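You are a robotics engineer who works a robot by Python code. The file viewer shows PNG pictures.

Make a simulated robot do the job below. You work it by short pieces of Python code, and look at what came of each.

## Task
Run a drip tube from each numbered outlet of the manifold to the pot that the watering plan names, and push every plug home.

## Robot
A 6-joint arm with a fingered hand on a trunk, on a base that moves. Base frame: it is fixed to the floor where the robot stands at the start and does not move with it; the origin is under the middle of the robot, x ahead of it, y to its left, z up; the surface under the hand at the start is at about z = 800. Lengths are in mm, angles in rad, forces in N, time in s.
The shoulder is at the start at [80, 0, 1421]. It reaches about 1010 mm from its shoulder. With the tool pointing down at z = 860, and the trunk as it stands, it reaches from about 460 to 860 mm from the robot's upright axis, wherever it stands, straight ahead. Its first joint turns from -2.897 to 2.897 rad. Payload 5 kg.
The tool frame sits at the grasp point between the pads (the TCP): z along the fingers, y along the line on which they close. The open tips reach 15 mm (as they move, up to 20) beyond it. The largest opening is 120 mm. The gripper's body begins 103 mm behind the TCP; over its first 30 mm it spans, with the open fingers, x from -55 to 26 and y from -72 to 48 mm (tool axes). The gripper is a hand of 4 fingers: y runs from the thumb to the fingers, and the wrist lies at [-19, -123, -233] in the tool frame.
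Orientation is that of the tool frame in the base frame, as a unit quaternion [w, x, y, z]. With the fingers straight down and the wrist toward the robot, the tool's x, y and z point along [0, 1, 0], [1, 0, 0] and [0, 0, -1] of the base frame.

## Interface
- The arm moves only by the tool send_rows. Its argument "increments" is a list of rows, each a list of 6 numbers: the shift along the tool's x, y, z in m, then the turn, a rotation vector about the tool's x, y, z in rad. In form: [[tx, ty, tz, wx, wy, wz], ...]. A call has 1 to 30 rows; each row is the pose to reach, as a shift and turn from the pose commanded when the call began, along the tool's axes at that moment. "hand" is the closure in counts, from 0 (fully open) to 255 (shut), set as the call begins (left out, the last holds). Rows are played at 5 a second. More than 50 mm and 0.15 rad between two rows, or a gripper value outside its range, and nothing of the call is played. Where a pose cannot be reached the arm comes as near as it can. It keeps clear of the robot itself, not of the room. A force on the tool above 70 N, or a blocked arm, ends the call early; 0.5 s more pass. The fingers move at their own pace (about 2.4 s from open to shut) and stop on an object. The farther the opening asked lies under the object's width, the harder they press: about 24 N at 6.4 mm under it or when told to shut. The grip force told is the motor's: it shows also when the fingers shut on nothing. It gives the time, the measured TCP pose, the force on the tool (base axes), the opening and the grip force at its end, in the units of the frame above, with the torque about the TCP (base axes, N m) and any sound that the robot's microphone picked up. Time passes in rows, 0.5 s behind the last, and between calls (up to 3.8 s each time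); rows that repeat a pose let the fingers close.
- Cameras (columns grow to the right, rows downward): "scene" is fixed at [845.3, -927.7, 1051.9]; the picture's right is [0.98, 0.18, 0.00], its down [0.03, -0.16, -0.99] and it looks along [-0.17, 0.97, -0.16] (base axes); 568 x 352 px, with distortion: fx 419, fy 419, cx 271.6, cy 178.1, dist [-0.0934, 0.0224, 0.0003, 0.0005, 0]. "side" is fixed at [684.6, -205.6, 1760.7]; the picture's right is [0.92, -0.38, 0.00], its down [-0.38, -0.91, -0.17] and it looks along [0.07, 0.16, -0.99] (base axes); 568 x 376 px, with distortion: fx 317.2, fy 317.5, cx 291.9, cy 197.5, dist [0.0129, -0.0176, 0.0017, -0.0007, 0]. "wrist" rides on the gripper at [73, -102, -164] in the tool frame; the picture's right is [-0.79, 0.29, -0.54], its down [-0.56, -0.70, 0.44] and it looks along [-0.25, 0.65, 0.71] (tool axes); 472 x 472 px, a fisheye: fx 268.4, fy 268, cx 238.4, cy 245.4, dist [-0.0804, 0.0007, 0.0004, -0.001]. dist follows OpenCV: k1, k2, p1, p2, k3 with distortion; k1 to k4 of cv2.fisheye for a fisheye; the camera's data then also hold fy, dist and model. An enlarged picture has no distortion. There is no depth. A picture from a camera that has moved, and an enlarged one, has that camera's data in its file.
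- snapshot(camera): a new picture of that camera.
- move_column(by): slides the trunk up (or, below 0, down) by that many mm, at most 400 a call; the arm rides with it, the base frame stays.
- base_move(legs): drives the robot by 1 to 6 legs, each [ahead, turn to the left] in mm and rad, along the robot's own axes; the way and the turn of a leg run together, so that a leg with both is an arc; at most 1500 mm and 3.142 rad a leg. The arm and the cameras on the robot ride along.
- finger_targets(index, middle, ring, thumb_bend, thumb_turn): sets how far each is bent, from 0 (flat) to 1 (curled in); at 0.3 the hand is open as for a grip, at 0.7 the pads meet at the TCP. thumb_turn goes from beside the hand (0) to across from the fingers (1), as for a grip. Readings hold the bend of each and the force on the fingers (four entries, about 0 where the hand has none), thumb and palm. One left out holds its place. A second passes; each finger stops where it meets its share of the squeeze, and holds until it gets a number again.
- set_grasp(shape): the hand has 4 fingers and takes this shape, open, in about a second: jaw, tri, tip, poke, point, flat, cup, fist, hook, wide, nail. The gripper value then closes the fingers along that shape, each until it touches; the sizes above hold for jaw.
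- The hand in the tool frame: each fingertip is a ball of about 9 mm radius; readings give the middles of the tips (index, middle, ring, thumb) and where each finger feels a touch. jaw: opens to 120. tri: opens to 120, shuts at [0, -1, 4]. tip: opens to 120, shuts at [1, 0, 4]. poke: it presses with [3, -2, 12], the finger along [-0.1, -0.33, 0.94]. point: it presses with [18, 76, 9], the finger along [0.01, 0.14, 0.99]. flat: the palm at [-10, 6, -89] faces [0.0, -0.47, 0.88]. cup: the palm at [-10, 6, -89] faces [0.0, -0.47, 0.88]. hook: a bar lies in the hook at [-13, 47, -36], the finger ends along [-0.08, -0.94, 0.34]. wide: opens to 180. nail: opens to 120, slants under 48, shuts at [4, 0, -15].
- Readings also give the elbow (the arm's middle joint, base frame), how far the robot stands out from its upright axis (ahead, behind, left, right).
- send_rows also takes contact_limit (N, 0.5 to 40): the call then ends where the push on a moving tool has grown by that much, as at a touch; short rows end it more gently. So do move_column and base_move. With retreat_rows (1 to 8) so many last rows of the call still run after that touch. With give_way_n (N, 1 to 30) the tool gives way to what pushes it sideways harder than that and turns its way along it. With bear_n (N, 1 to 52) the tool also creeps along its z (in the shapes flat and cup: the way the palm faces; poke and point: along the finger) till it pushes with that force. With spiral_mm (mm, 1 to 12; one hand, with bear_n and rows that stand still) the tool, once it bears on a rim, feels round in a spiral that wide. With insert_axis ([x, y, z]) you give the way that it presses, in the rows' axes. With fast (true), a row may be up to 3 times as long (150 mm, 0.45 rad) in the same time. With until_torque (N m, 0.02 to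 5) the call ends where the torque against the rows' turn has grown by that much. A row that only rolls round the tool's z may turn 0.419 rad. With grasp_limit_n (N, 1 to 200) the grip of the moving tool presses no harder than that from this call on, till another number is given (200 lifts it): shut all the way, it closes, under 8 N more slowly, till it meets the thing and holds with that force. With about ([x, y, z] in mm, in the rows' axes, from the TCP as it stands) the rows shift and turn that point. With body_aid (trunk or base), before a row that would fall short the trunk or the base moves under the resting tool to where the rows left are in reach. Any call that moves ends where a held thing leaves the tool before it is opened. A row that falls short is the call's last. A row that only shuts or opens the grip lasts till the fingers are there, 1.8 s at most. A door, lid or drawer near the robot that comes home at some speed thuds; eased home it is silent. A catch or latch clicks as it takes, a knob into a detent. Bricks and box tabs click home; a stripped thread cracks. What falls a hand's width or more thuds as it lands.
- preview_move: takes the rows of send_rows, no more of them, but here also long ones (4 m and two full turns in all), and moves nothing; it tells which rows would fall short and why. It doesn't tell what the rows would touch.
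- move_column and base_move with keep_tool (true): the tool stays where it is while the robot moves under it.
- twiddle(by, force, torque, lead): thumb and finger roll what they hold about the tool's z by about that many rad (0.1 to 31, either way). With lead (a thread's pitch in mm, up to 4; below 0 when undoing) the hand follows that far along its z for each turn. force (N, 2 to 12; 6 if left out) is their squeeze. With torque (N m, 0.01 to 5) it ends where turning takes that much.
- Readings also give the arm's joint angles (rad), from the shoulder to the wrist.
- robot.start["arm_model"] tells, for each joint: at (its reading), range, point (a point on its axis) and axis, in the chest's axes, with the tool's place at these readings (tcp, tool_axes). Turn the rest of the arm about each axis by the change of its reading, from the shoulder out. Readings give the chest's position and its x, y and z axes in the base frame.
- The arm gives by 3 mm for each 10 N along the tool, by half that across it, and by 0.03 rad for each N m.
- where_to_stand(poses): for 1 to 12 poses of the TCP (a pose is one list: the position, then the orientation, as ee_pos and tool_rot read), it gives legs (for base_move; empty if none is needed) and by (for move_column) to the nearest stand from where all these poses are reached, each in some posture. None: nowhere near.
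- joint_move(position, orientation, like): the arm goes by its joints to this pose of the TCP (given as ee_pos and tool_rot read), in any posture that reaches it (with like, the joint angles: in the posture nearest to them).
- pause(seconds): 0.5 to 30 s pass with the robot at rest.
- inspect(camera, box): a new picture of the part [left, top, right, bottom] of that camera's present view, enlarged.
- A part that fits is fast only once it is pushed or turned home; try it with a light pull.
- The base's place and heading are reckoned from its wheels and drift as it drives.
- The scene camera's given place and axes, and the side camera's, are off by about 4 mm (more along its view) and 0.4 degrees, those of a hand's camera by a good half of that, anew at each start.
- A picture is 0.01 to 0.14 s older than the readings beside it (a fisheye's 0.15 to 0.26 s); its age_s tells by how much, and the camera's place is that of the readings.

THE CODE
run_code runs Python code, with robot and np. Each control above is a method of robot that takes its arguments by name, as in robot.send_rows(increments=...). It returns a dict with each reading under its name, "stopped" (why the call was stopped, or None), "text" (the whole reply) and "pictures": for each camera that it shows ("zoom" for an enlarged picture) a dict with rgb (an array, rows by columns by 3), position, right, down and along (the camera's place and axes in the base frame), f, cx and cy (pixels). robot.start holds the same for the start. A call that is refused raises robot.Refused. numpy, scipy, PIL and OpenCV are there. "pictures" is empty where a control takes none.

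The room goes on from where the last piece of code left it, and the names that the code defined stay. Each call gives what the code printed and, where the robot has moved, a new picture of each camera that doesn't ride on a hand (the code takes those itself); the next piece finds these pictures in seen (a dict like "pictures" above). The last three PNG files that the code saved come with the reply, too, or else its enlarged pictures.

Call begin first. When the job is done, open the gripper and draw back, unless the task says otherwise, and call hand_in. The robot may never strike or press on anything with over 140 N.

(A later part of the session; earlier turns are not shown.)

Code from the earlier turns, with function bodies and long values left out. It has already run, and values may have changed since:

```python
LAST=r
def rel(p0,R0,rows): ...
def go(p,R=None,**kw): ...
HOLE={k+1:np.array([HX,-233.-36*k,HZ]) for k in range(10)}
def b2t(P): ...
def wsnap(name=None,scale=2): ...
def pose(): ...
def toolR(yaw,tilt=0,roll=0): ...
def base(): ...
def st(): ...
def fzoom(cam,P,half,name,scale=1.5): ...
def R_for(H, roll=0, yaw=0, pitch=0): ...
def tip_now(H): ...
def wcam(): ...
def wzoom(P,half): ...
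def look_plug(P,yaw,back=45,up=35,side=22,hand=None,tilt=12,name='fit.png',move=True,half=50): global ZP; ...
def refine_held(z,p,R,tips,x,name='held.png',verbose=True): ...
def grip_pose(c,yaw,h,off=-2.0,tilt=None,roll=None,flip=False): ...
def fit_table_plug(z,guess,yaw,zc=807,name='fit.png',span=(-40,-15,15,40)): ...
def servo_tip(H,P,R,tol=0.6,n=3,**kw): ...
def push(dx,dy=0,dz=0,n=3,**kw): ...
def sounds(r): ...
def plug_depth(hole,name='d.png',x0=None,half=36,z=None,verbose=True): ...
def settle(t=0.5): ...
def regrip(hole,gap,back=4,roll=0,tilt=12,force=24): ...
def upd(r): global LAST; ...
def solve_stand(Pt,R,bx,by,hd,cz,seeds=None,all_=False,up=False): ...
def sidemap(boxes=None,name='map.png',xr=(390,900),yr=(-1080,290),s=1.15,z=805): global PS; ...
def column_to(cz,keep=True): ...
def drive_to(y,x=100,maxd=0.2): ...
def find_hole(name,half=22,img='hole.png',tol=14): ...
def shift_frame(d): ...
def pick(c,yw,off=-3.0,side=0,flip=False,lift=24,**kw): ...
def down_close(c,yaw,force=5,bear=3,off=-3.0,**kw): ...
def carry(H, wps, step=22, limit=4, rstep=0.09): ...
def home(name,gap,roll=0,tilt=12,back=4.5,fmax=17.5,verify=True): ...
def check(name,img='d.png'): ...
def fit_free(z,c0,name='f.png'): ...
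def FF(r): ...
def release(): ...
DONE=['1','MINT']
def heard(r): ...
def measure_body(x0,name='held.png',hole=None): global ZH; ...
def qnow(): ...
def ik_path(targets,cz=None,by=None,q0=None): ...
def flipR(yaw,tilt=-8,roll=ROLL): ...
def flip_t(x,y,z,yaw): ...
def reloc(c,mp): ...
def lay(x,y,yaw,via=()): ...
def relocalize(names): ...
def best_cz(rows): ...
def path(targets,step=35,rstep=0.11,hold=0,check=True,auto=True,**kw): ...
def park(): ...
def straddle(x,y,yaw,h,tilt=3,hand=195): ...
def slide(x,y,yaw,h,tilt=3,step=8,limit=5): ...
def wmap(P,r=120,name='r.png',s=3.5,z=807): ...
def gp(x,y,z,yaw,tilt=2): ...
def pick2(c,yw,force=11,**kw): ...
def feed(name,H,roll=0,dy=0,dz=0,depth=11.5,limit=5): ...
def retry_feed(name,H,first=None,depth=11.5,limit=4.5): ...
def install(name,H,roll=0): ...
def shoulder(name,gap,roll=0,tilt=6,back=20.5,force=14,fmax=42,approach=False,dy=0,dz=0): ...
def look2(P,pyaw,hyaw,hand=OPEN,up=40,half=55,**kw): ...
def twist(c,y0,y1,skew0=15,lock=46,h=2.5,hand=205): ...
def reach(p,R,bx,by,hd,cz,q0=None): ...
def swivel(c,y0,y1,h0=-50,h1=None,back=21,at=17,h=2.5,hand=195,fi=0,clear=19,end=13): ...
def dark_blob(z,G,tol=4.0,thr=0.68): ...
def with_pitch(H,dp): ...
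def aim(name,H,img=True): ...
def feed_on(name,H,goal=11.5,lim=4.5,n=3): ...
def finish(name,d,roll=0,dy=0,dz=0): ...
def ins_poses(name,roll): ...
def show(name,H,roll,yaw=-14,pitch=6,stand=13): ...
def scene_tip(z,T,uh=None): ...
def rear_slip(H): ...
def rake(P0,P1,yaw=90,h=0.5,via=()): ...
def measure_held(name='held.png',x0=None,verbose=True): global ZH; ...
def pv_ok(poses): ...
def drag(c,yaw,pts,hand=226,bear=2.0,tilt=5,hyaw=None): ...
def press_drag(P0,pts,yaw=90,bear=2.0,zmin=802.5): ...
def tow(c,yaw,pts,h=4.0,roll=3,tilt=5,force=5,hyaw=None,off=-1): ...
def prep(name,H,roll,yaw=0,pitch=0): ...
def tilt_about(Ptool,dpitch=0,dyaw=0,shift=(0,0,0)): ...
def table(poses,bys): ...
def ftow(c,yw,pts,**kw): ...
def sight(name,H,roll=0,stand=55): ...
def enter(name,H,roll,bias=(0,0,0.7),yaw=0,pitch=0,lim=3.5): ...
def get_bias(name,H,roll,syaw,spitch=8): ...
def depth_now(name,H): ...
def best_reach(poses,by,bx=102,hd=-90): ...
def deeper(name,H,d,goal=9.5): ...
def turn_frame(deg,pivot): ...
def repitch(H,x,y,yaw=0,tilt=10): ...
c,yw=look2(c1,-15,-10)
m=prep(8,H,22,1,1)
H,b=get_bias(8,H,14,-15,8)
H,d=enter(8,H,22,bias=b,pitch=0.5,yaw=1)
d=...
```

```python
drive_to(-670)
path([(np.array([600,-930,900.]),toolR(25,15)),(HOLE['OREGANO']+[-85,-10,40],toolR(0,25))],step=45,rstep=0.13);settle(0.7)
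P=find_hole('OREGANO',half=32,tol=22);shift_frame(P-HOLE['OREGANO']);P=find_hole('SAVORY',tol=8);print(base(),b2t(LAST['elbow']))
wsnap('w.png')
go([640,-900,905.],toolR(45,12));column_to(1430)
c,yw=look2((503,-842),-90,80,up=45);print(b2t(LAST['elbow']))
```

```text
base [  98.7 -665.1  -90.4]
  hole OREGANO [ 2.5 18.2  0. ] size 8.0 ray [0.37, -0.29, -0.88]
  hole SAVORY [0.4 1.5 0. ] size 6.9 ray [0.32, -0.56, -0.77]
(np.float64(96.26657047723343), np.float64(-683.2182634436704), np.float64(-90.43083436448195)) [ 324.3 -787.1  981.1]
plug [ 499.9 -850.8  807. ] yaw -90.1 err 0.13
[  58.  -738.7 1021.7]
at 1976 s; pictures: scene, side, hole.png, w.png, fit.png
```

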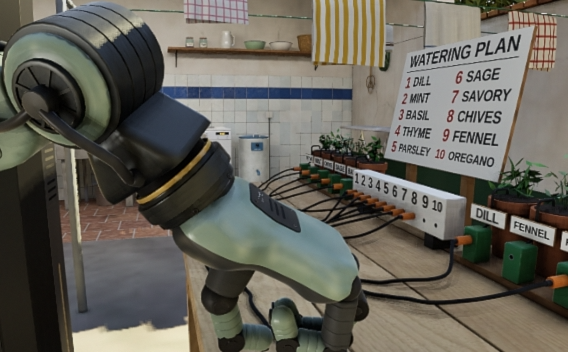

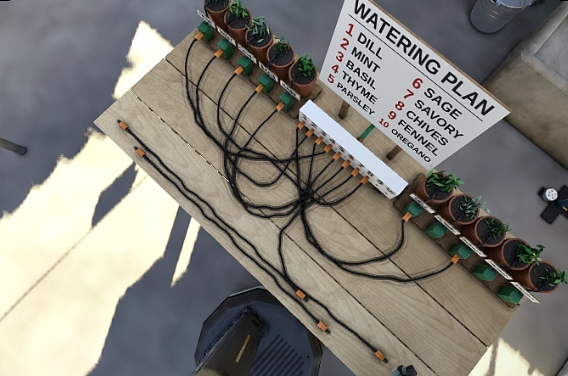

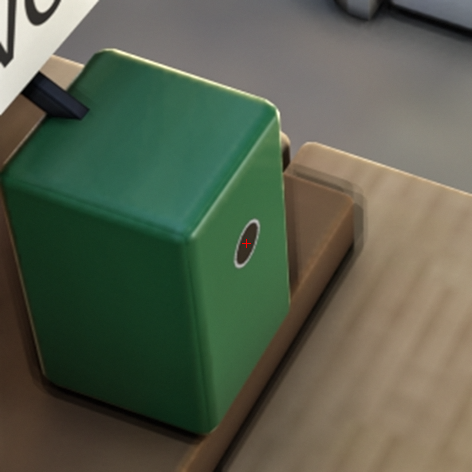

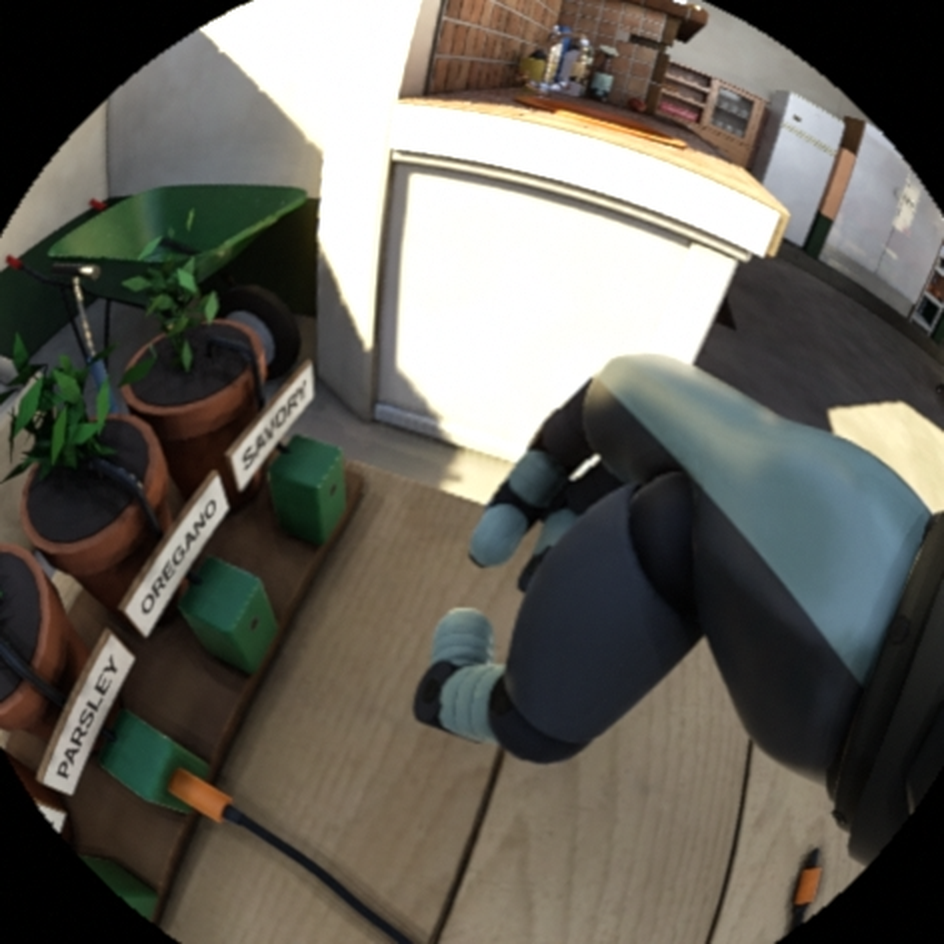

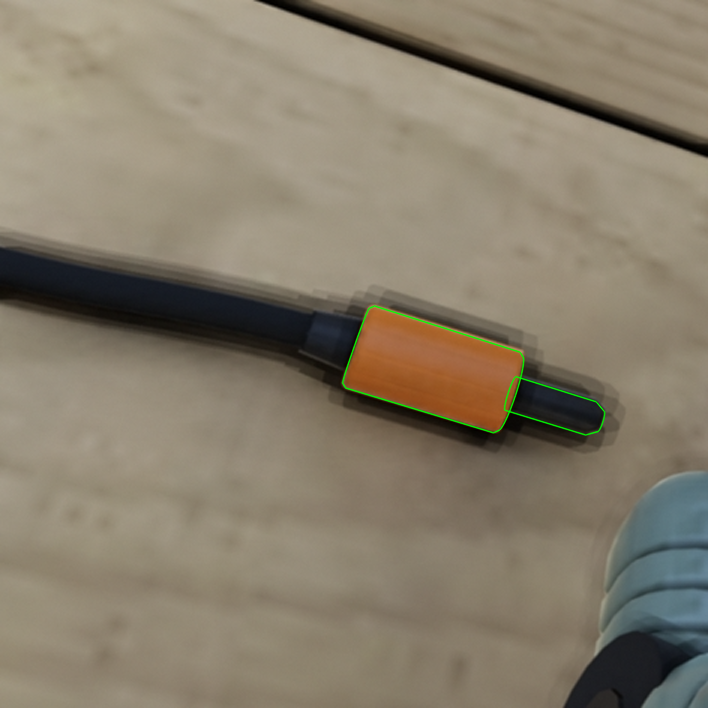

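```python
ftow(c,yw,[(560,-885,-70),(620,-905,-48),(675,-900,-25)])
c,yw=look2((660,-915),-40,-20,up=45)
```

```text
down h 1.7 False None [-0.4 -0.9  1.3]
  ff [4.8, 0.0, 0.0, 0.0, 4.9, 0.0] tips [4.6, 11.5, -13.4] [3.1, -16.7, -17.4] touch [[2.8, 4.0, -10.3], None, None, [3.7, -8.8, -13.2]]
  opening 5.9
  towed [-0.2  0.1 -0.7] None 6.5
plug [ 670.9 -906.   807. ] yaw -37.4 err 0.16
at 2002 s; pictures: scene, side, z0.png, z1.png, fit.png
```

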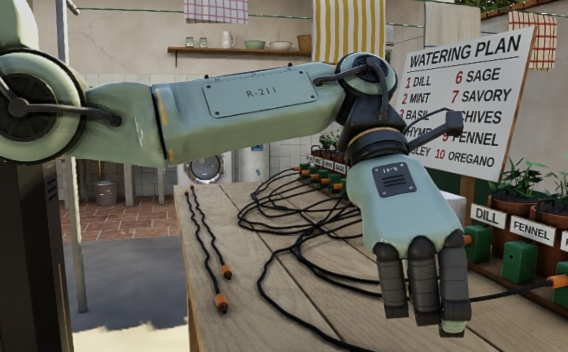

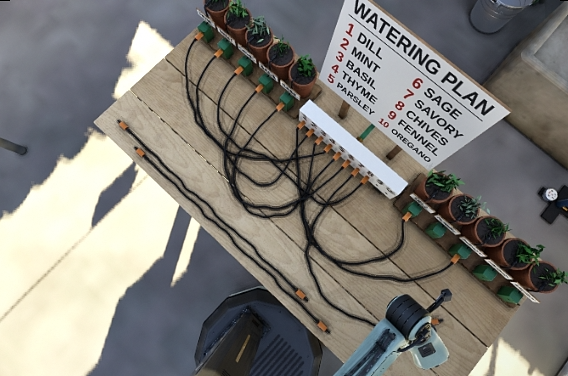

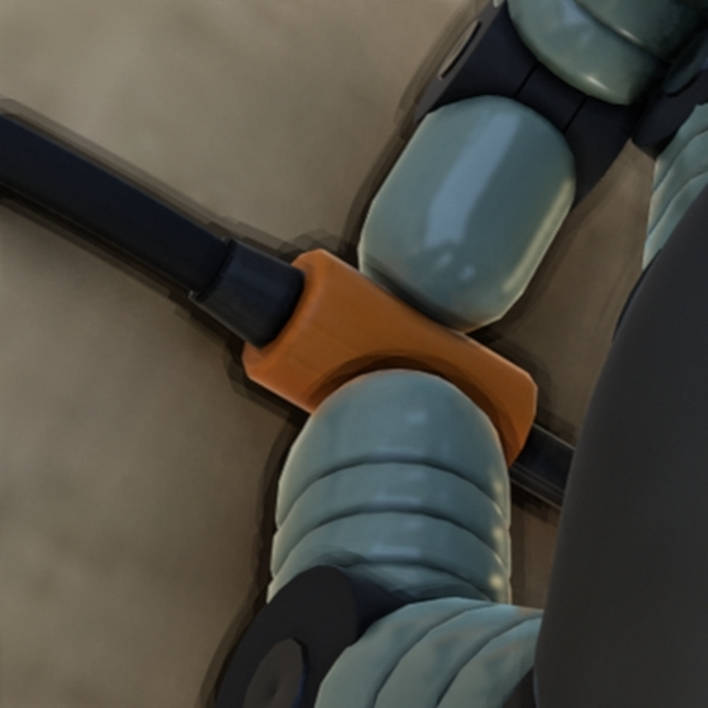

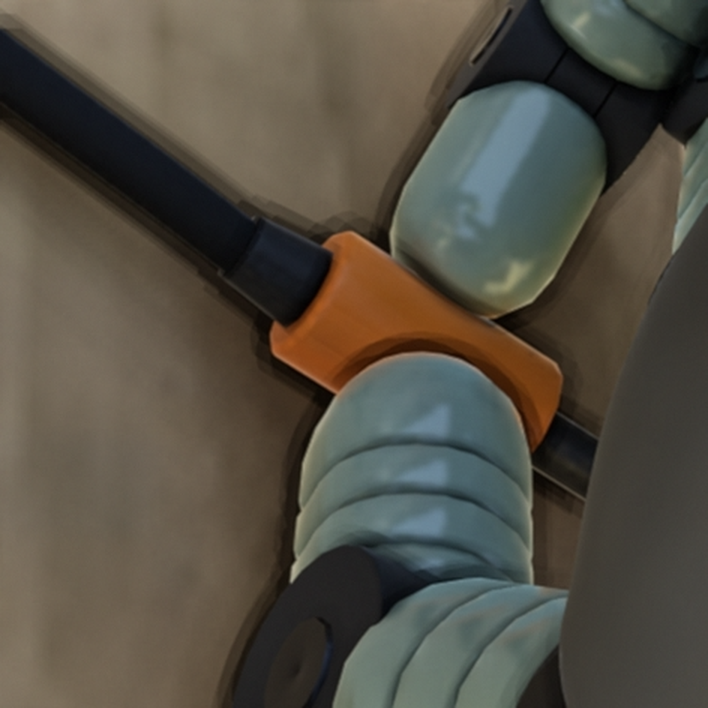

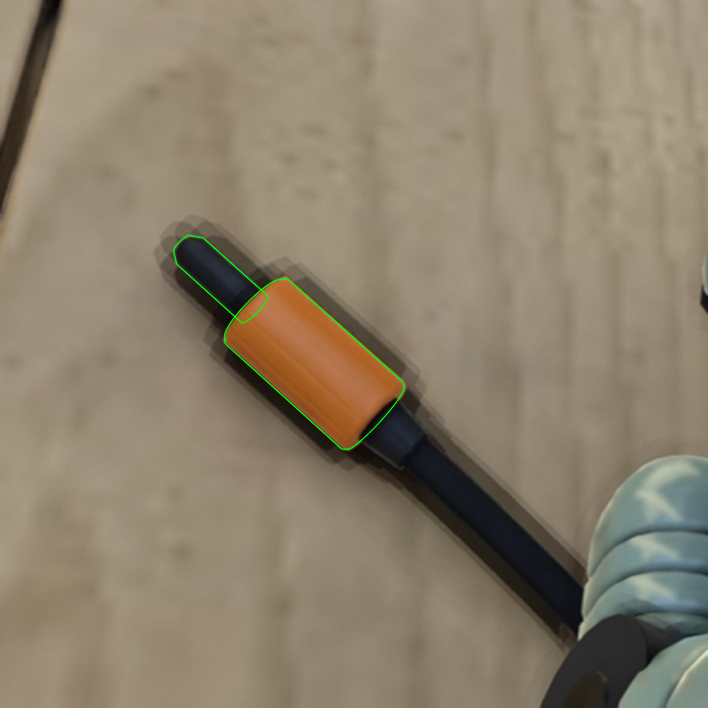

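```python
st();print(DONE)
c,yw,e=look_plug(c,yw,move=False);print(c,yw,e)
ps=[grip_pose(c,yw+1,24,-3),grip_pose(c,yw+1,-2,-3)]
m=best_reach(ps,base()[1],base()[0]);print(m);column_to(m[1])
H=pick2(c,yw+1)
carry(H,[(700,-935,875,-28),(735,-975,900,-12),(760,-1003,868,0)],limit=None)
H=measure_held('h0.png',x0=H['x']);st()
```

```text
t 2002 tcp [ 626.5 -879.9  852.9] yaw -20.1 tilt 12.2 F [ 0.1 -0.7  0.4] open 22.8 gf 0.1 q [-1.63, 0.33, 1.4, -0.69, -1.78, 1.91] base 96 -683 -90.4 cz 1430.4
['1', 'MINT', 'THYME', 2, 'CHIVES', 'BASIL', 3, 4, 'DILL', 5, 'PARSLEY', 'SAGE', 6, 7, 8]
[ 670.8 -906.2  807. ] -37.34842512062704 0.1600362617915558
(0.25, 1425)
  down: pinch height 809.0 [None, None, None, [-3.4, -20.8, -7.3]]
  ff [3.7, 0.0, 0.0, 0.1, 3.6, 0.0] tips [5.0, 11.3, -13.8] [1.7, -17.7, -17.3] touch [[4.7, 5.7, -14.0], None, None, [2.9, -8.1, -14.9]]
  opening 8.2
  t 2011.6 held c [  6.2  -2.  -11.1] yaw -1.2 pitch -6.6 tip [35.  -2.6 -7.8] n 50 70 err 0.14 [(-7, 0.14), (-7, 0.14), (-7, 0.14), (-7, 0.14), (-22, 0.14)]
  gf 11.1
  t 2014.1 held c [  6.3  -1.9 -10.9] yaw -1.8 pitch -4.1 tip [35.2 -2.8 -8.8] n 58 70 err 0.10 [(-4, 0.1), (-4, 0.1), (-4, 0.1), (-4, 0.1), (-20, 0.18)]
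t 2014 tcp [  754.4 -1008.7   856.2] yaw -1.6 tilt 6.5 F [-0.   0.1  0. ] open 6.6 gf 11.3 q [-1.39, 0.7, 0.81, -0.64, -1.33, 1.55] base 96 -683 -90.4 cz 1430.4
at 2014 s; pictures: scene, side, fit.png, h0.png
```

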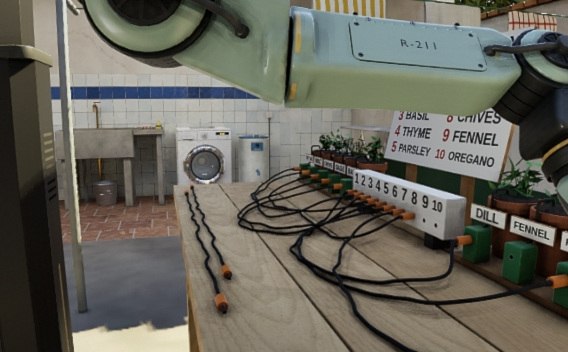

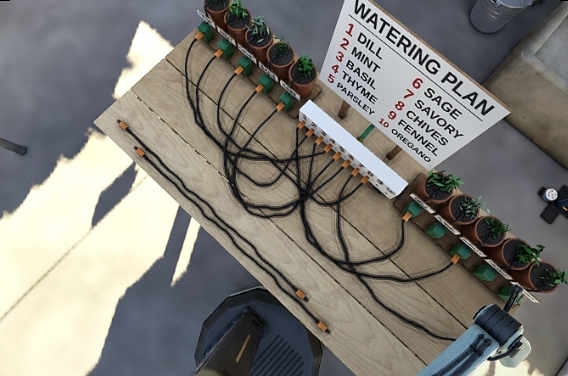

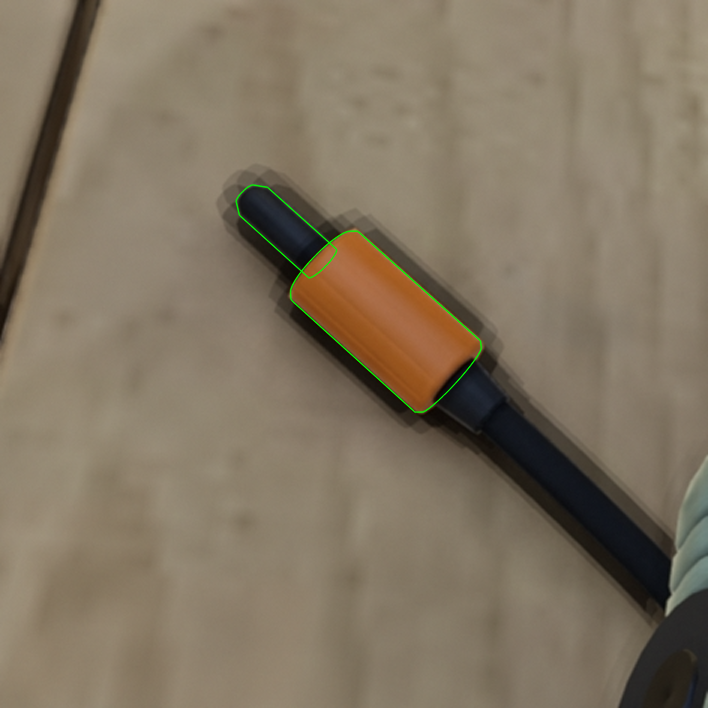

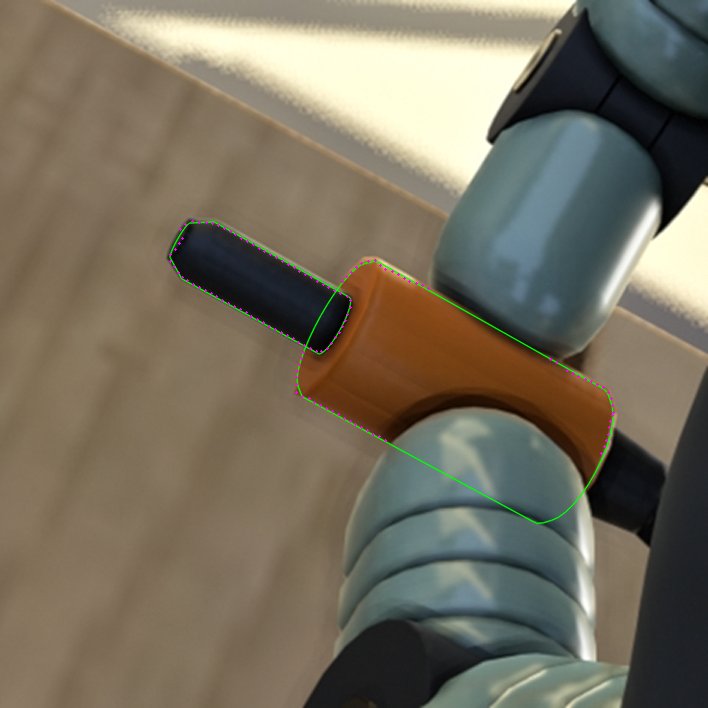

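```python
prep('SAVORY',H,0)
H=sight('SAVORY',H,roll=0)
H,d=enter('SAVORY',H,0,bias=(0,0.3,1.1),pitch=0.5)
if d>3: d=deeper('SAVORY',H,d,goal=9.5)
```

```text
trunk 1240 margin 0.29
  hole SAVORY [0.4 1.5 0. ] size 7.2 ray [0.32, -0.47, -0.82]
  hole SAVORY [0.6 1.7 0. ] size 7.2 ray [0.31, -0.47, -0.83]
  hole SAVORY [0.1 1.8 0. ] size 7.2 ray [0.29, -0.48, -0.83]
  t 2024.8 held c [  7.1  -2.  -10.2] yaw -5.1 pitch -0.1 tip [ 36.   -4.6 -10.1] n 58 71 err 0.11 [(0, 0.11), (0, 0.11), (0, 0.11), (0, 0.11), (0, 0.11)]
  t 2027.2 held c [ 6.9 -1.5 -9.6] yaw -0.9 pitch -1.6 tip [35.8 -2.  -8.7] n 61 70 err 0.09 [(-2, 0.09), (-2, 0.09), (-2, 0.09), (-2, 0.09), (-2, 0.09)]
  before: tip [-9.6 -2.  -2.1]
  stopped
  depth by pose [ 6.1 -0.3 -1. ] slip -0.7 F [ 0.7 -1.6 -0.1] gf 11.5
  depth by pose [ 7.6 -2.2 -0.7] slip -0.0 F [-2.8 -1.  -0. ] gf 10.8
at 2038 s; pictures: scene, side, hole.png, h0.png
```

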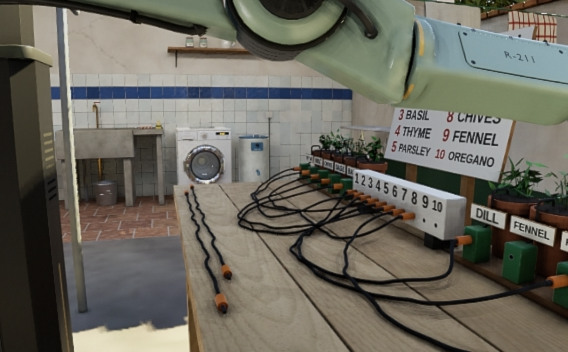

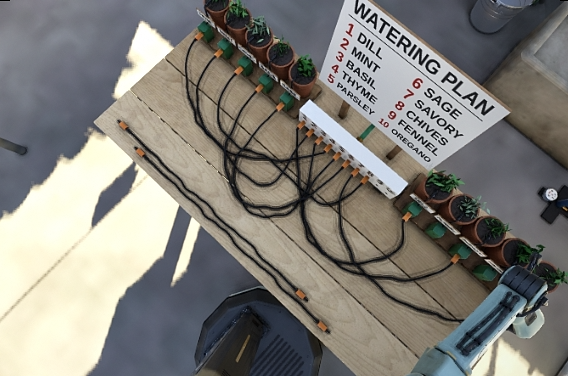

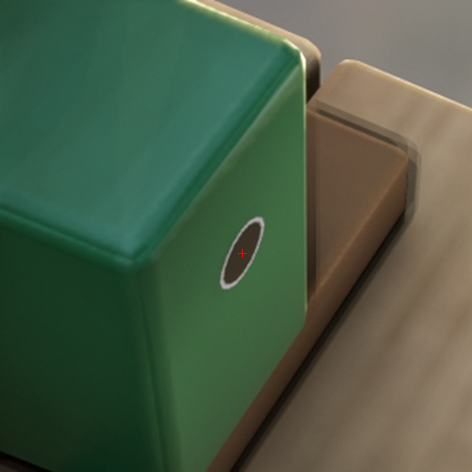

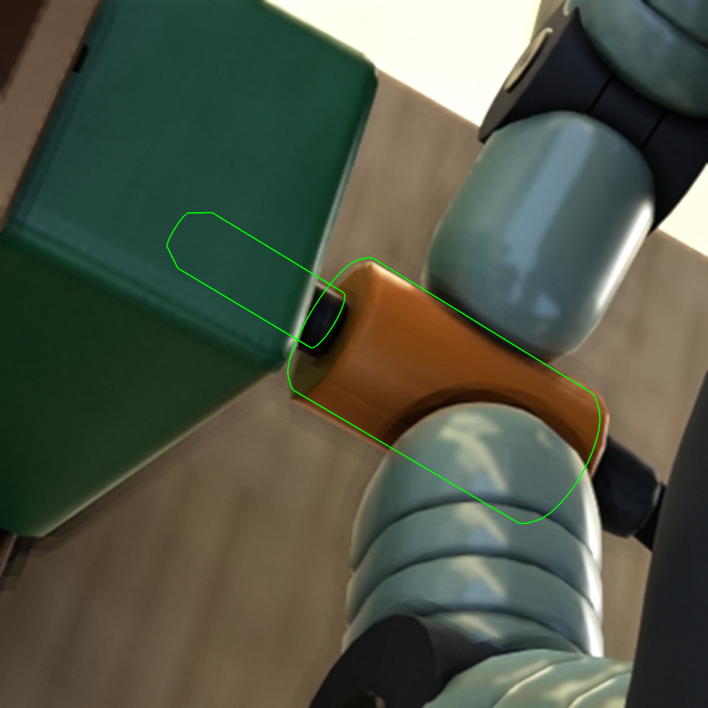

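```python
r=push(2.5,-0.4,0,n=2);settle(0.5);d=depth_now('SAVORY',H)
ok=finish('SAVORY',d,0,dy=-1,dz=-0.3);st()
```

```text
>> out of reach, approached as far as the arm can: row 2 (row 2: the arm is stretched; short by 3.0 mm and 0.0 rad)
  depth by pose [ 7.6 -2.2 -0.7] slip 0.0 F [-2.  -0.8 -0.1] gf 11.0
  regrip open 0.6 at [ 1.4 -0.1  1. ] F [-0.7  0.1 -0.1]
   ff [12.0, 0.0, 0.0, 0.0, 9.5, 0.1] [4.9, 8.2, -14.2] [1.3, -13.0, -17.0] [[7.5, 1.3, -12.8], None, None, [3.1, -5.5, -14.1]] F [-10.2  -0.6  -0.2]
  >> heard: snap
  push 0.5:4 1.9:7 2.2:10 4.3:12 6.8:10 9.0:10* 8.7:14 lat [0.2 1.3] snap True
gap 0.6 [ 0.7 -1.   0.5  1.7]
DONE ['1', 'MINT', 'THYME', 2, 'CHIVES', 'BASIL', 3, 4, 'DILL', 5, 'PARSLEY', 'SAGE', 6, 7, 8, 'SAVORY']
t 2058 tcp [  774.1 -1004.6   881.1] yaw -0.3 tilt 24.7 F [-0.3  0.4 -0.4] open 22.7 gf 0.0 q [-1.38, 0.63, 1.51, -0.55, -1.59, 1.35] base 96 -685 -90.4 cz 1242.4
at 2058 s; pictures: scene, side, h0.png, d.png
```

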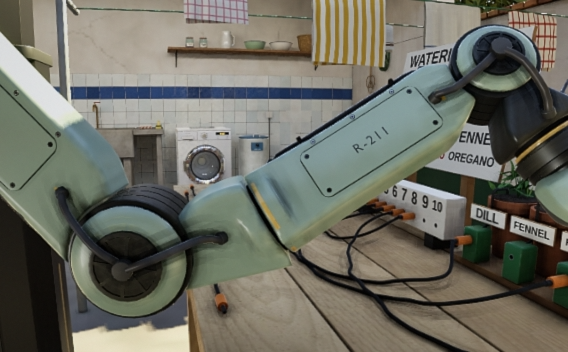

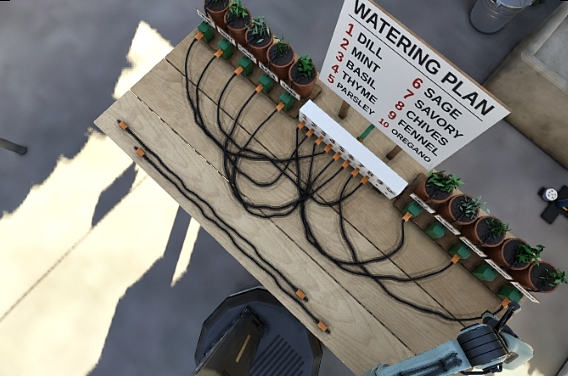

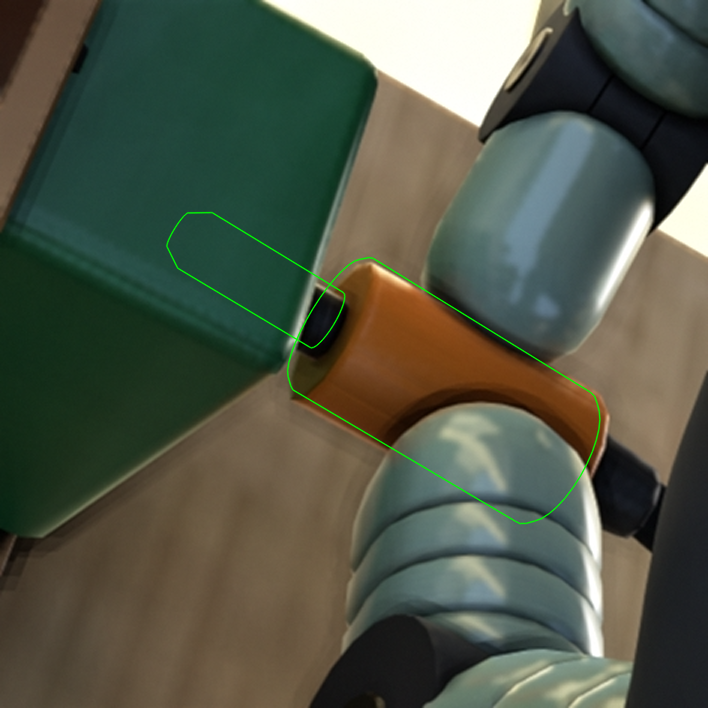

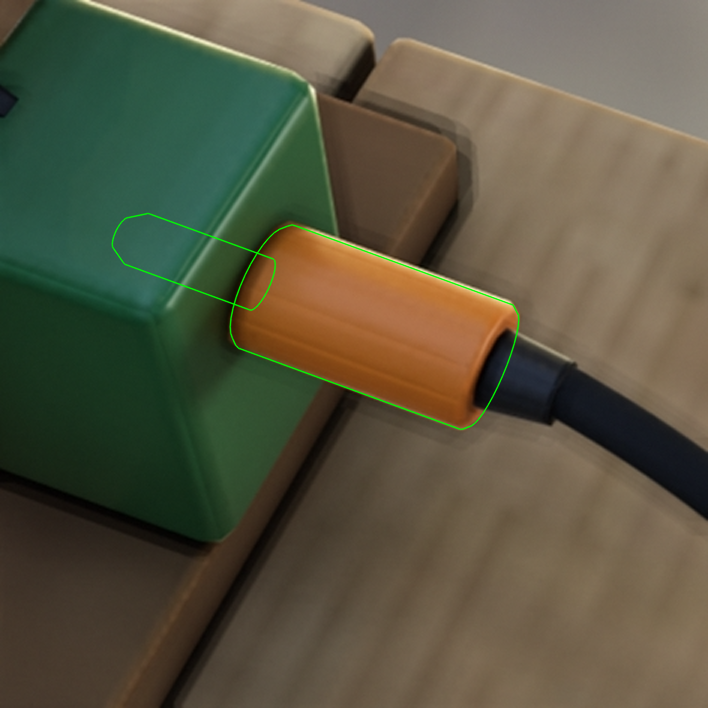

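```python
go([720,-990,930],toolR(10,20));column_to(1380);go([600,-950,980],toolR(25,15))
drive_to(-480);park();M=sidemap();st()
```

```text
base [  95.5 -482.8  -90.3]
[(472, -569, 91, 279), (472, 190, 91, 312), (450, -672, 89, 284), (448, 85, 90, 306)]
t 2069 tcp [ 368.9 -929.4  899.3] yaw 0.2 tilt 15.1 F [-0.1 -0.3  0.1] open 22.7 gf 0.0 q [-0.67, -0.0, 2.33, -0.21, -1.66, 0.66] base 95 -483 -90.3 cz 1323.2
at 2069 s; pictures: scene, side, map.png
```

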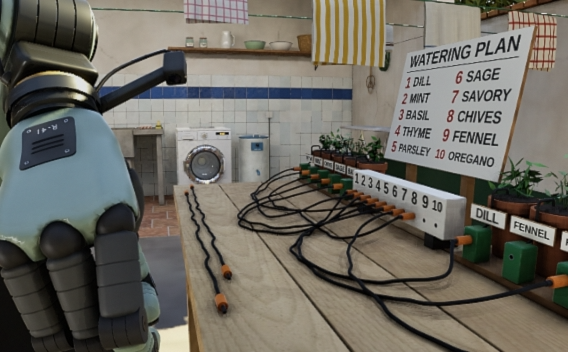

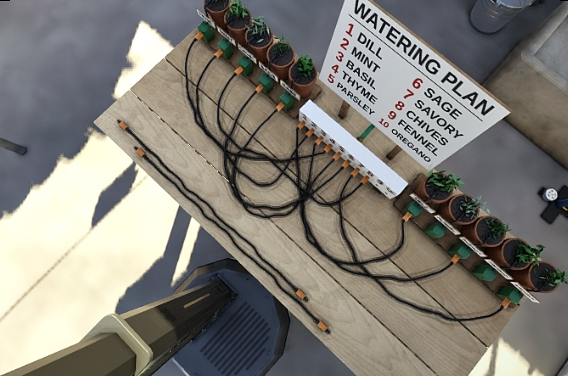

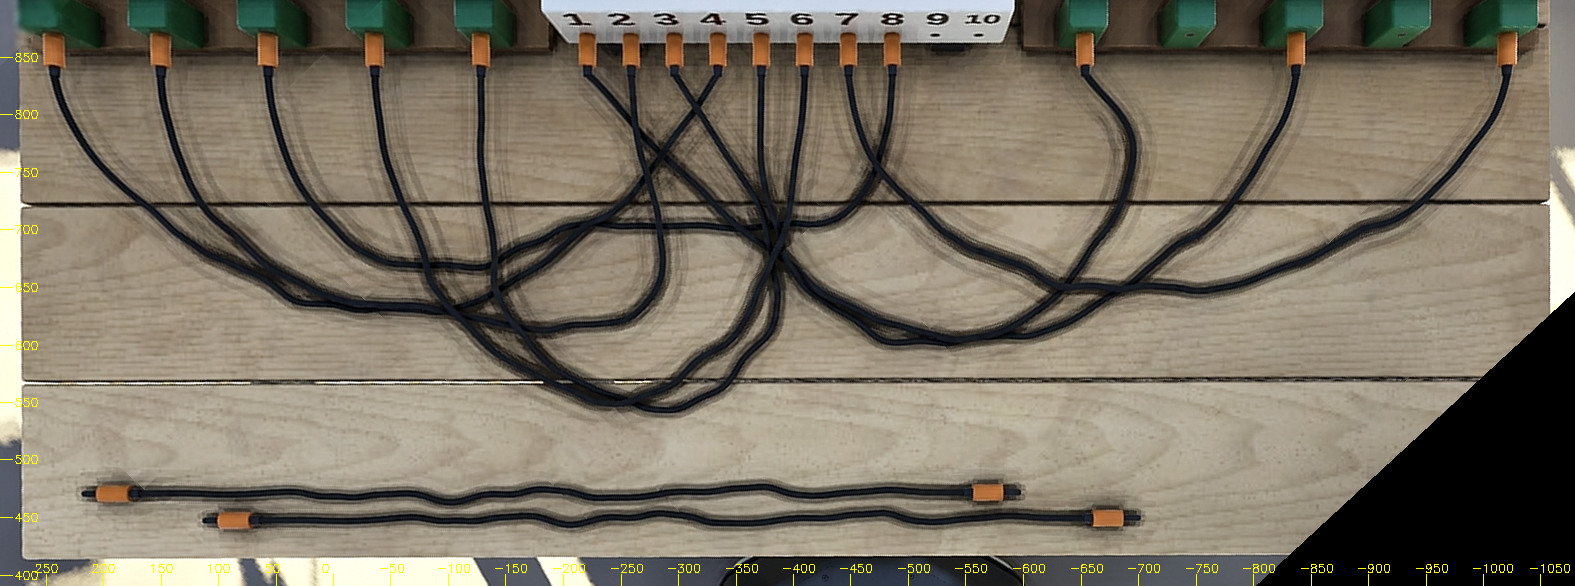

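```python
path([(np.array([600,-800,900.]),toolR(25,15)),(HOLE['FENNEL']+[-90,0,50],toolR(0,25))],step=45,rstep=0.13);settle(0.7)
P=find_hole('FENNEL',half=30,tol=20);shift_frame(P-HOLE['FENNEL']);print(base())
go([640,-700,915.],toolR(45,12));column_to(1450)
c,yw=look2((472,-569),-90,85,up=45)
print(ik_path([grip_pose(c,90,4,0,tilt=2,roll=3),grip_pose([520,-720],115,4,0,tilt=2,roll=3),grip_pose([570,-790],150,4,0,tilt=2,roll=3)]))
pv=robot.preview_move(increments=rel(*pose(),[grip_pose(c,yw+180,4,0,tilt=2,roll=3)]));print(pv['text'].split('\n')[0])
```

```text
hole FENNEL [ 1.3 -7.1  0. ] size 7.0 ray [0.34, -0.4, -0.85]
(np.float64(94.22012399919278), np.float64(-475.95501972675555), np.float64(-90.2589470259427))
plug [ 468.1 -574.4  807. ] yaw -89.6 err 0.14
[0.62, 0.61, 0.41]
every row is in reach
at 2080 s; pictures: scene, side, hole.png, fit.png
```

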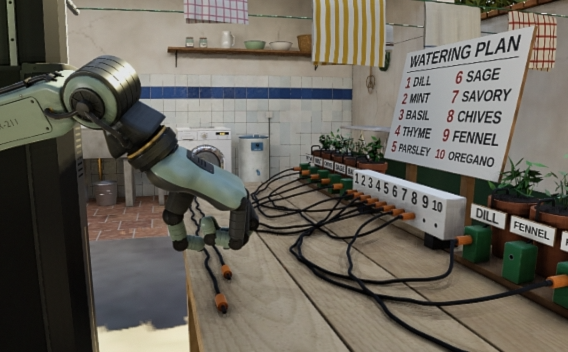

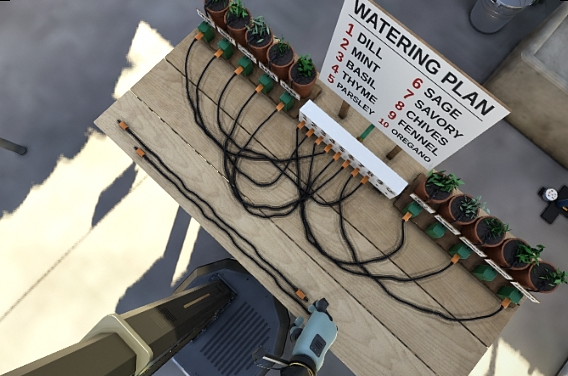

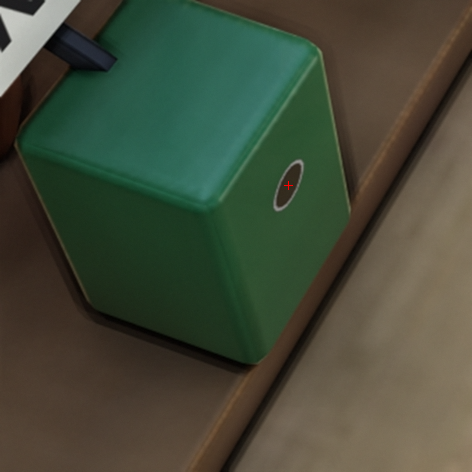

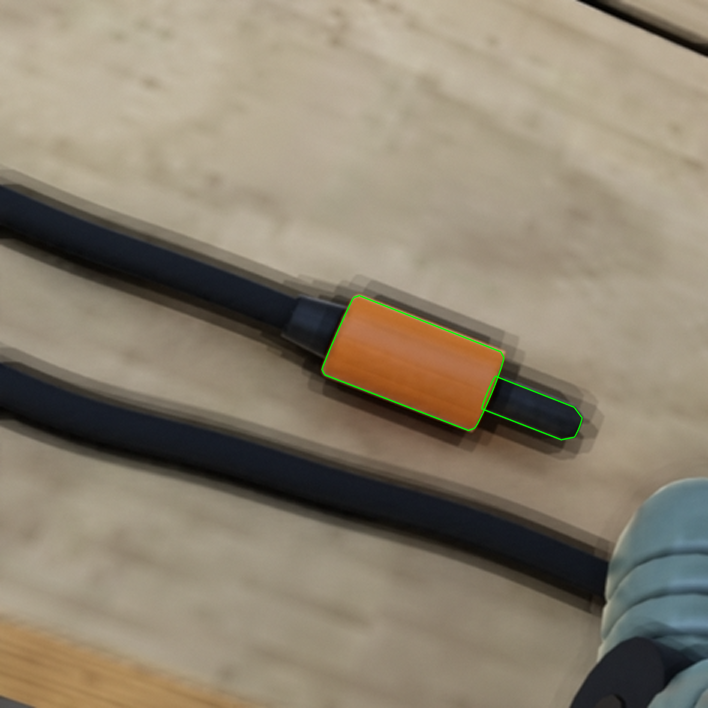

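```python
ftow(c,yw,[(510,-615,-85),(522,-715,-82),(545,-775,-55),(582,-792,-25)],h=4.8,roll=3,tilt=2)
c,yw=look2((575,-798),-45,-25,up=45)
```

```text
down h 5.3 False None [ 0.3  0.5 -0.7]
  ff [4.7, 0.0, 0.0, 0.1, 4.6, 0.0] tips [4.9, 11.6, -14.4] [2.2, -16.1, -15.2] touch [[-0.2, 5.3, -7.1], None, None, [-2.2, -9.5, -7.8]]
  opening 6.8
  towed [ 0.7  0.3 -0.3] None 6.9
PREVIEW: would fall short: row 1, 2, 3, 4 (row 1: joint 5 at its end (1 is at the shoulder); short by 2.0 mm and 0.052 rad; no clear posture reaches the last pose from here; it does with the tool turned by [0.087, -0.244, 0.052] rad about the base axes; with body_aid the robot looks for a place from which the rows are in reach)
Traceback (most recent call last):
  File "code190", line 2, in <module>
    c,yw=look2((575,-798),-45,-25,up=45)
         ~~~~~^^^^^^^^^^^^^^^^^^^^^^^^^^
  File "code89", line 6, in look2
    path(tg+[(t,toolR(hyaw,12))],step=40,rstep=0.12,hand=hand)
    ~~~~^^^^^^^^^^^^^^^^^^^^^^^^^^^^^^^^^^^^^^^^^^^^^^^^^^^^^^
  File "code66", line 23, in path
    print('PREVIEW:',pv['text'].split('\n')[0]);raise RuntimeError('unreachable')
                                                ^^^^^^^^^^^^^^^^^^^^^^^^^^^^^^^^^
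RuntimeError: unreachable
at 2107 s; pictures: scene, side, z0.png, z1.png
```

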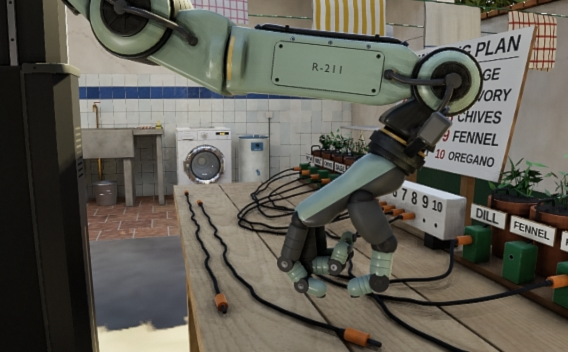

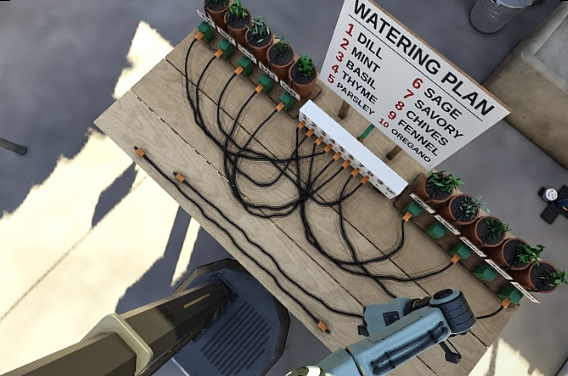

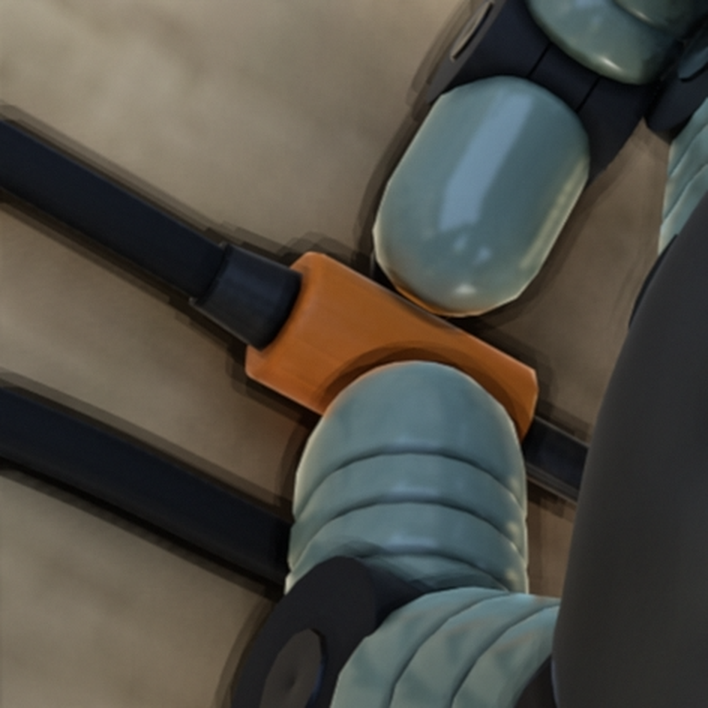

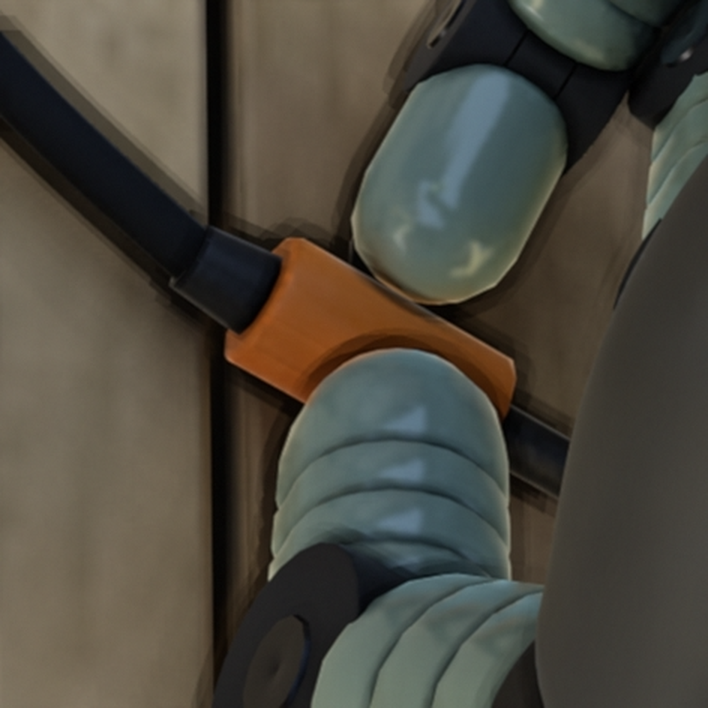

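```python
st();p,R=pose();y0=np.degrees(np.arctan2(R[0,1],-R[1,1]))%360;print(y0)
go(p+[0,0,25],R,step=12)
ys=np.linspace(y0,20,7)[1:]
path([(np.array([p[0]+(545-p[0])*min(1,(i+1)/3),p[1]+(-780-p[1])*min(1,(i+1)/3),p[2]+25]),toolR(y,4)) for i,y in enumerate(ys)],step=30,rstep=0.12)
st()
c,yw=look2((575,-798),-45,-25,up=45)
```

```text
t 2107 tcp [ 567.1 -778.9  843.7] yaw -124.6 tilt 7.6 F [ 0.4 -0.8 -0.1] open 22.0 gf 0.0 q [-1.19, 0.7, 0.76, 0.0, -2.0, -2.87] base 94 -476 -90.3 cz 1446.5
235.41301995890637
PREVIEW: would fall short: row 1, 2, 3 (row 1: joint 5 at its end (1 is at the shoulder); short by 6.0 mm and 0.0 rad; the last pose is in reach with the trunk moved by 50.0 mm; with body_aid the robot looks for a place from which the rows are in reach)
Traceback (most recent call last):
  File "code191", line 2, in <module>
    go(p+[0,0,25],R,step=12)
    ~~^^^^^^^^^^^^^^^^^^^^^^
  File "code10", line 35, in go
    return path([(np.array(p,float),R)],**kw)
  File "code66", line 23, in path
    print('PREVIEW:',pv['text'].split('\n')[0]);raise RuntimeError('unreachable')
                                                ^^^^^^^^^^^^^^^^^^^^^^^^^^^^^^^^^
RuntimeError: unreachable
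at 2107 s; pictures: scene, side
```

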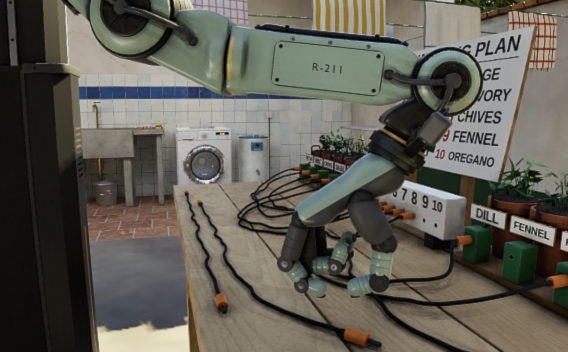

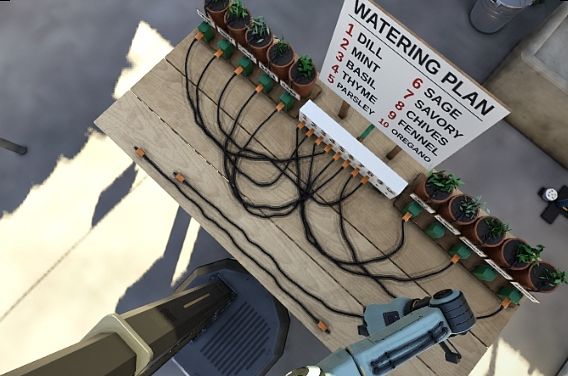

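```python
p,R=pose()
path([(p,toolR(215,6)),(p+[0,0,8],toolR(185,4)),(p+[0,0,20],toolR(150,4))],step=30,rstep=0.1);st()
path([(np.array([550,-780,865.]),toolR(y,8)) for y in (100,50,10)],step=30,rstep=0.12)
_look2=look2
def look2(P,pyaw,hyaw,**kw):
    p,R=pose();y0=np.degrees(np.arctan2(R[0,1],-R[1,1]));y0+=360*(y0<-100)
    if abs(y0-hyaw)>120: go(p+[0,0,12],toolR((y0+hyaw)/2,8),rstep=0.12)
    return _look2(P,pyaw,hyaw,**kw)
c,yw=look2((575,-798),-45,-25,up=45);st()
```

```text
t 2111 tcp [ 565.8 -777.9  863.3] yaw 149.8 tilt 3.5 F [-0.5 -0.5  0. ] open 22.0 gf 0.1 q [-0.91, 0.46, 1.21, 0.64, -1.78, -1.59] base 94 -476 -90.3 cz 1446.5
plug [ 582.5 -801.1  807. ] yaw -52.9 err 0.19
t 2118 tcp [ 544.  -758.1  853.9] yaw -25.0 tilt 11.8 F [ 0.2  0.2 -0.6] open 22.0 gf 0.1 q [-1.44, 0.16, 1.6, -0.69, -1.74, 1.81] base 94 -476 -90.3 cz 1446.5
at 2118 s; pictures: scene, side, fit.png
```

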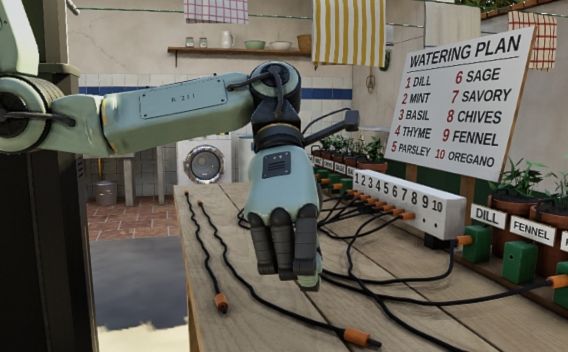

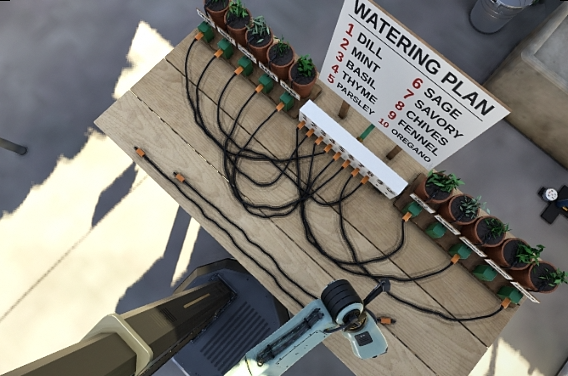

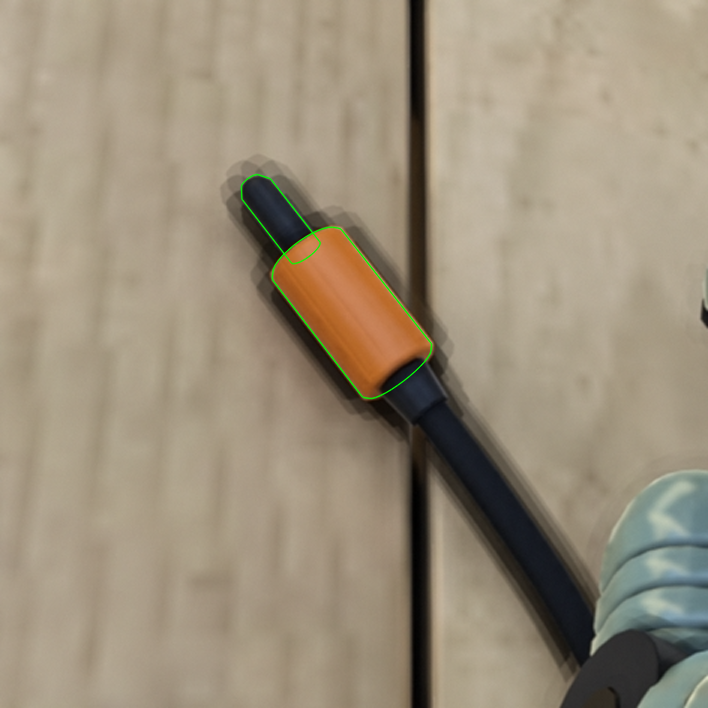

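```python
ps=[grip_pose(c,yw+2,24,-3),grip_pose(c,yw+2,-2,-3)]
m=best_reach(ps,base()[1],base()[0]);print(m);column_to(m[1])
H=pick2(c,yw+2)
carry(H,[(610,-800,872,-40),(680,-770,890,-15),(755,-738,868,0)],limit=None)
H=measure_held('h0.png',x0=H['x'])
def prep(name,H,roll,yaw=0,pitch=0):
    R=R_for(H,roll,yaw,pitch-4);ps=[(HOLE[name]+[18,0,0]-R@H['tip'],R)]+ins_poses(name,roll)[1:]
    bx,by,hd=base();sc={cz:min(reach(p,R_,bx,by,hd,cz)[0] for p,R_ in ps) for cz in range(1180,1361,30)}
    good=[cz for cz in sc if sc[cz]>0.2];cz=min(good,key=lambda c:abs(c-1240)) if good else max(sc,key=sc.get)
    print('  trunk',cz,'margin',sc[cz]);column_to(cz);return sc[cz]
m=prep('FENNEL',H,0)
if m<0.15:
    r=upd(robot.base_move(legs=[[80.,0.]],keep_tool=True));prep('FENNEL',H,0)
H=sight('FENNEL',H,roll=0)
H,d=enter('FENNEL',H,0,bias=(0,0,1.1),pitch=0.5)
if d>3: d=deeper('FENNEL',H,d,goal=9.5)
```

```text
(0.26, 1470)
  down: pinch height 809.3 [None, None, None, [-2.7, -17.9, -6.5]]
  ff [4.4, 0.0, 0.0, 0.0, 4.2, 0.0] tips [5.0, 11.4, -14.3] [3.0, -17.1, -16.7] touch [[4.8, 4.5, -13.5], None, None, [3.3, -9.7, -15.1]]
  opening 6.3
  t 2128.1 held c [  4.3  -2.3 -11.3] yaw -0.3 pitch -7.4 tip [33.1 -2.4 -7.5] n 51 70 err 0.22 [(-7, 0.22), (-7, 0.22), (-7, 0.22), (-7, 0.22), (-7, 0.22), (-24, 0.23)]
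  gf 11.2
  t 2131.1 held c [  4.5  -3.  -11.1] yaw -2.7 pitch -2.9 tip [33.5 -4.4 -9.7] n 52 71 err 0.06 [(-3, 0.06)]
  trunk 1180 margin 0.16
  hole FENNEL [-0.9  0.4  0. ] size 7.0 ray [0.28, -0.49, -0.83]
  hole FENNEL [-1.3 -0.1  0. ] size 7.0 ray [0.26, -0.49, -0.83]
  hole FENNEL [-4.9 -3.2  0. ] size 6.3 ray [0.22, -0.5, -0.84]
  t 2142.1 held c [ 5.1 -3.3 -9.9] yaw -0.5 pitch -1.3 tip [34.1 -3.5 -9.2] n 52 71 err 0.07 [(-1, 0.07)]
  t 2144.2 held c [ 5.1 -3.3 -9.9] yaw -0.6 pitch -0.4 tip [34.1 -3.6 -9.6] n 53 71 err 0.07 [(0, 0.07)]
  before: tip [-9.9  0.1  1.6]
  stopped
  depth by pose [ 9.2 -0.  -1.7] slip 0.1 F [-1.5  0.1  0.5] gf 11.2
  depth by pose [10.   0.8 -1.6] slip 0.2 F [-3.5  0.1  0.7] gf 11.0
at 2155 s; pictures: scene, side, hole.png, h0.png
```

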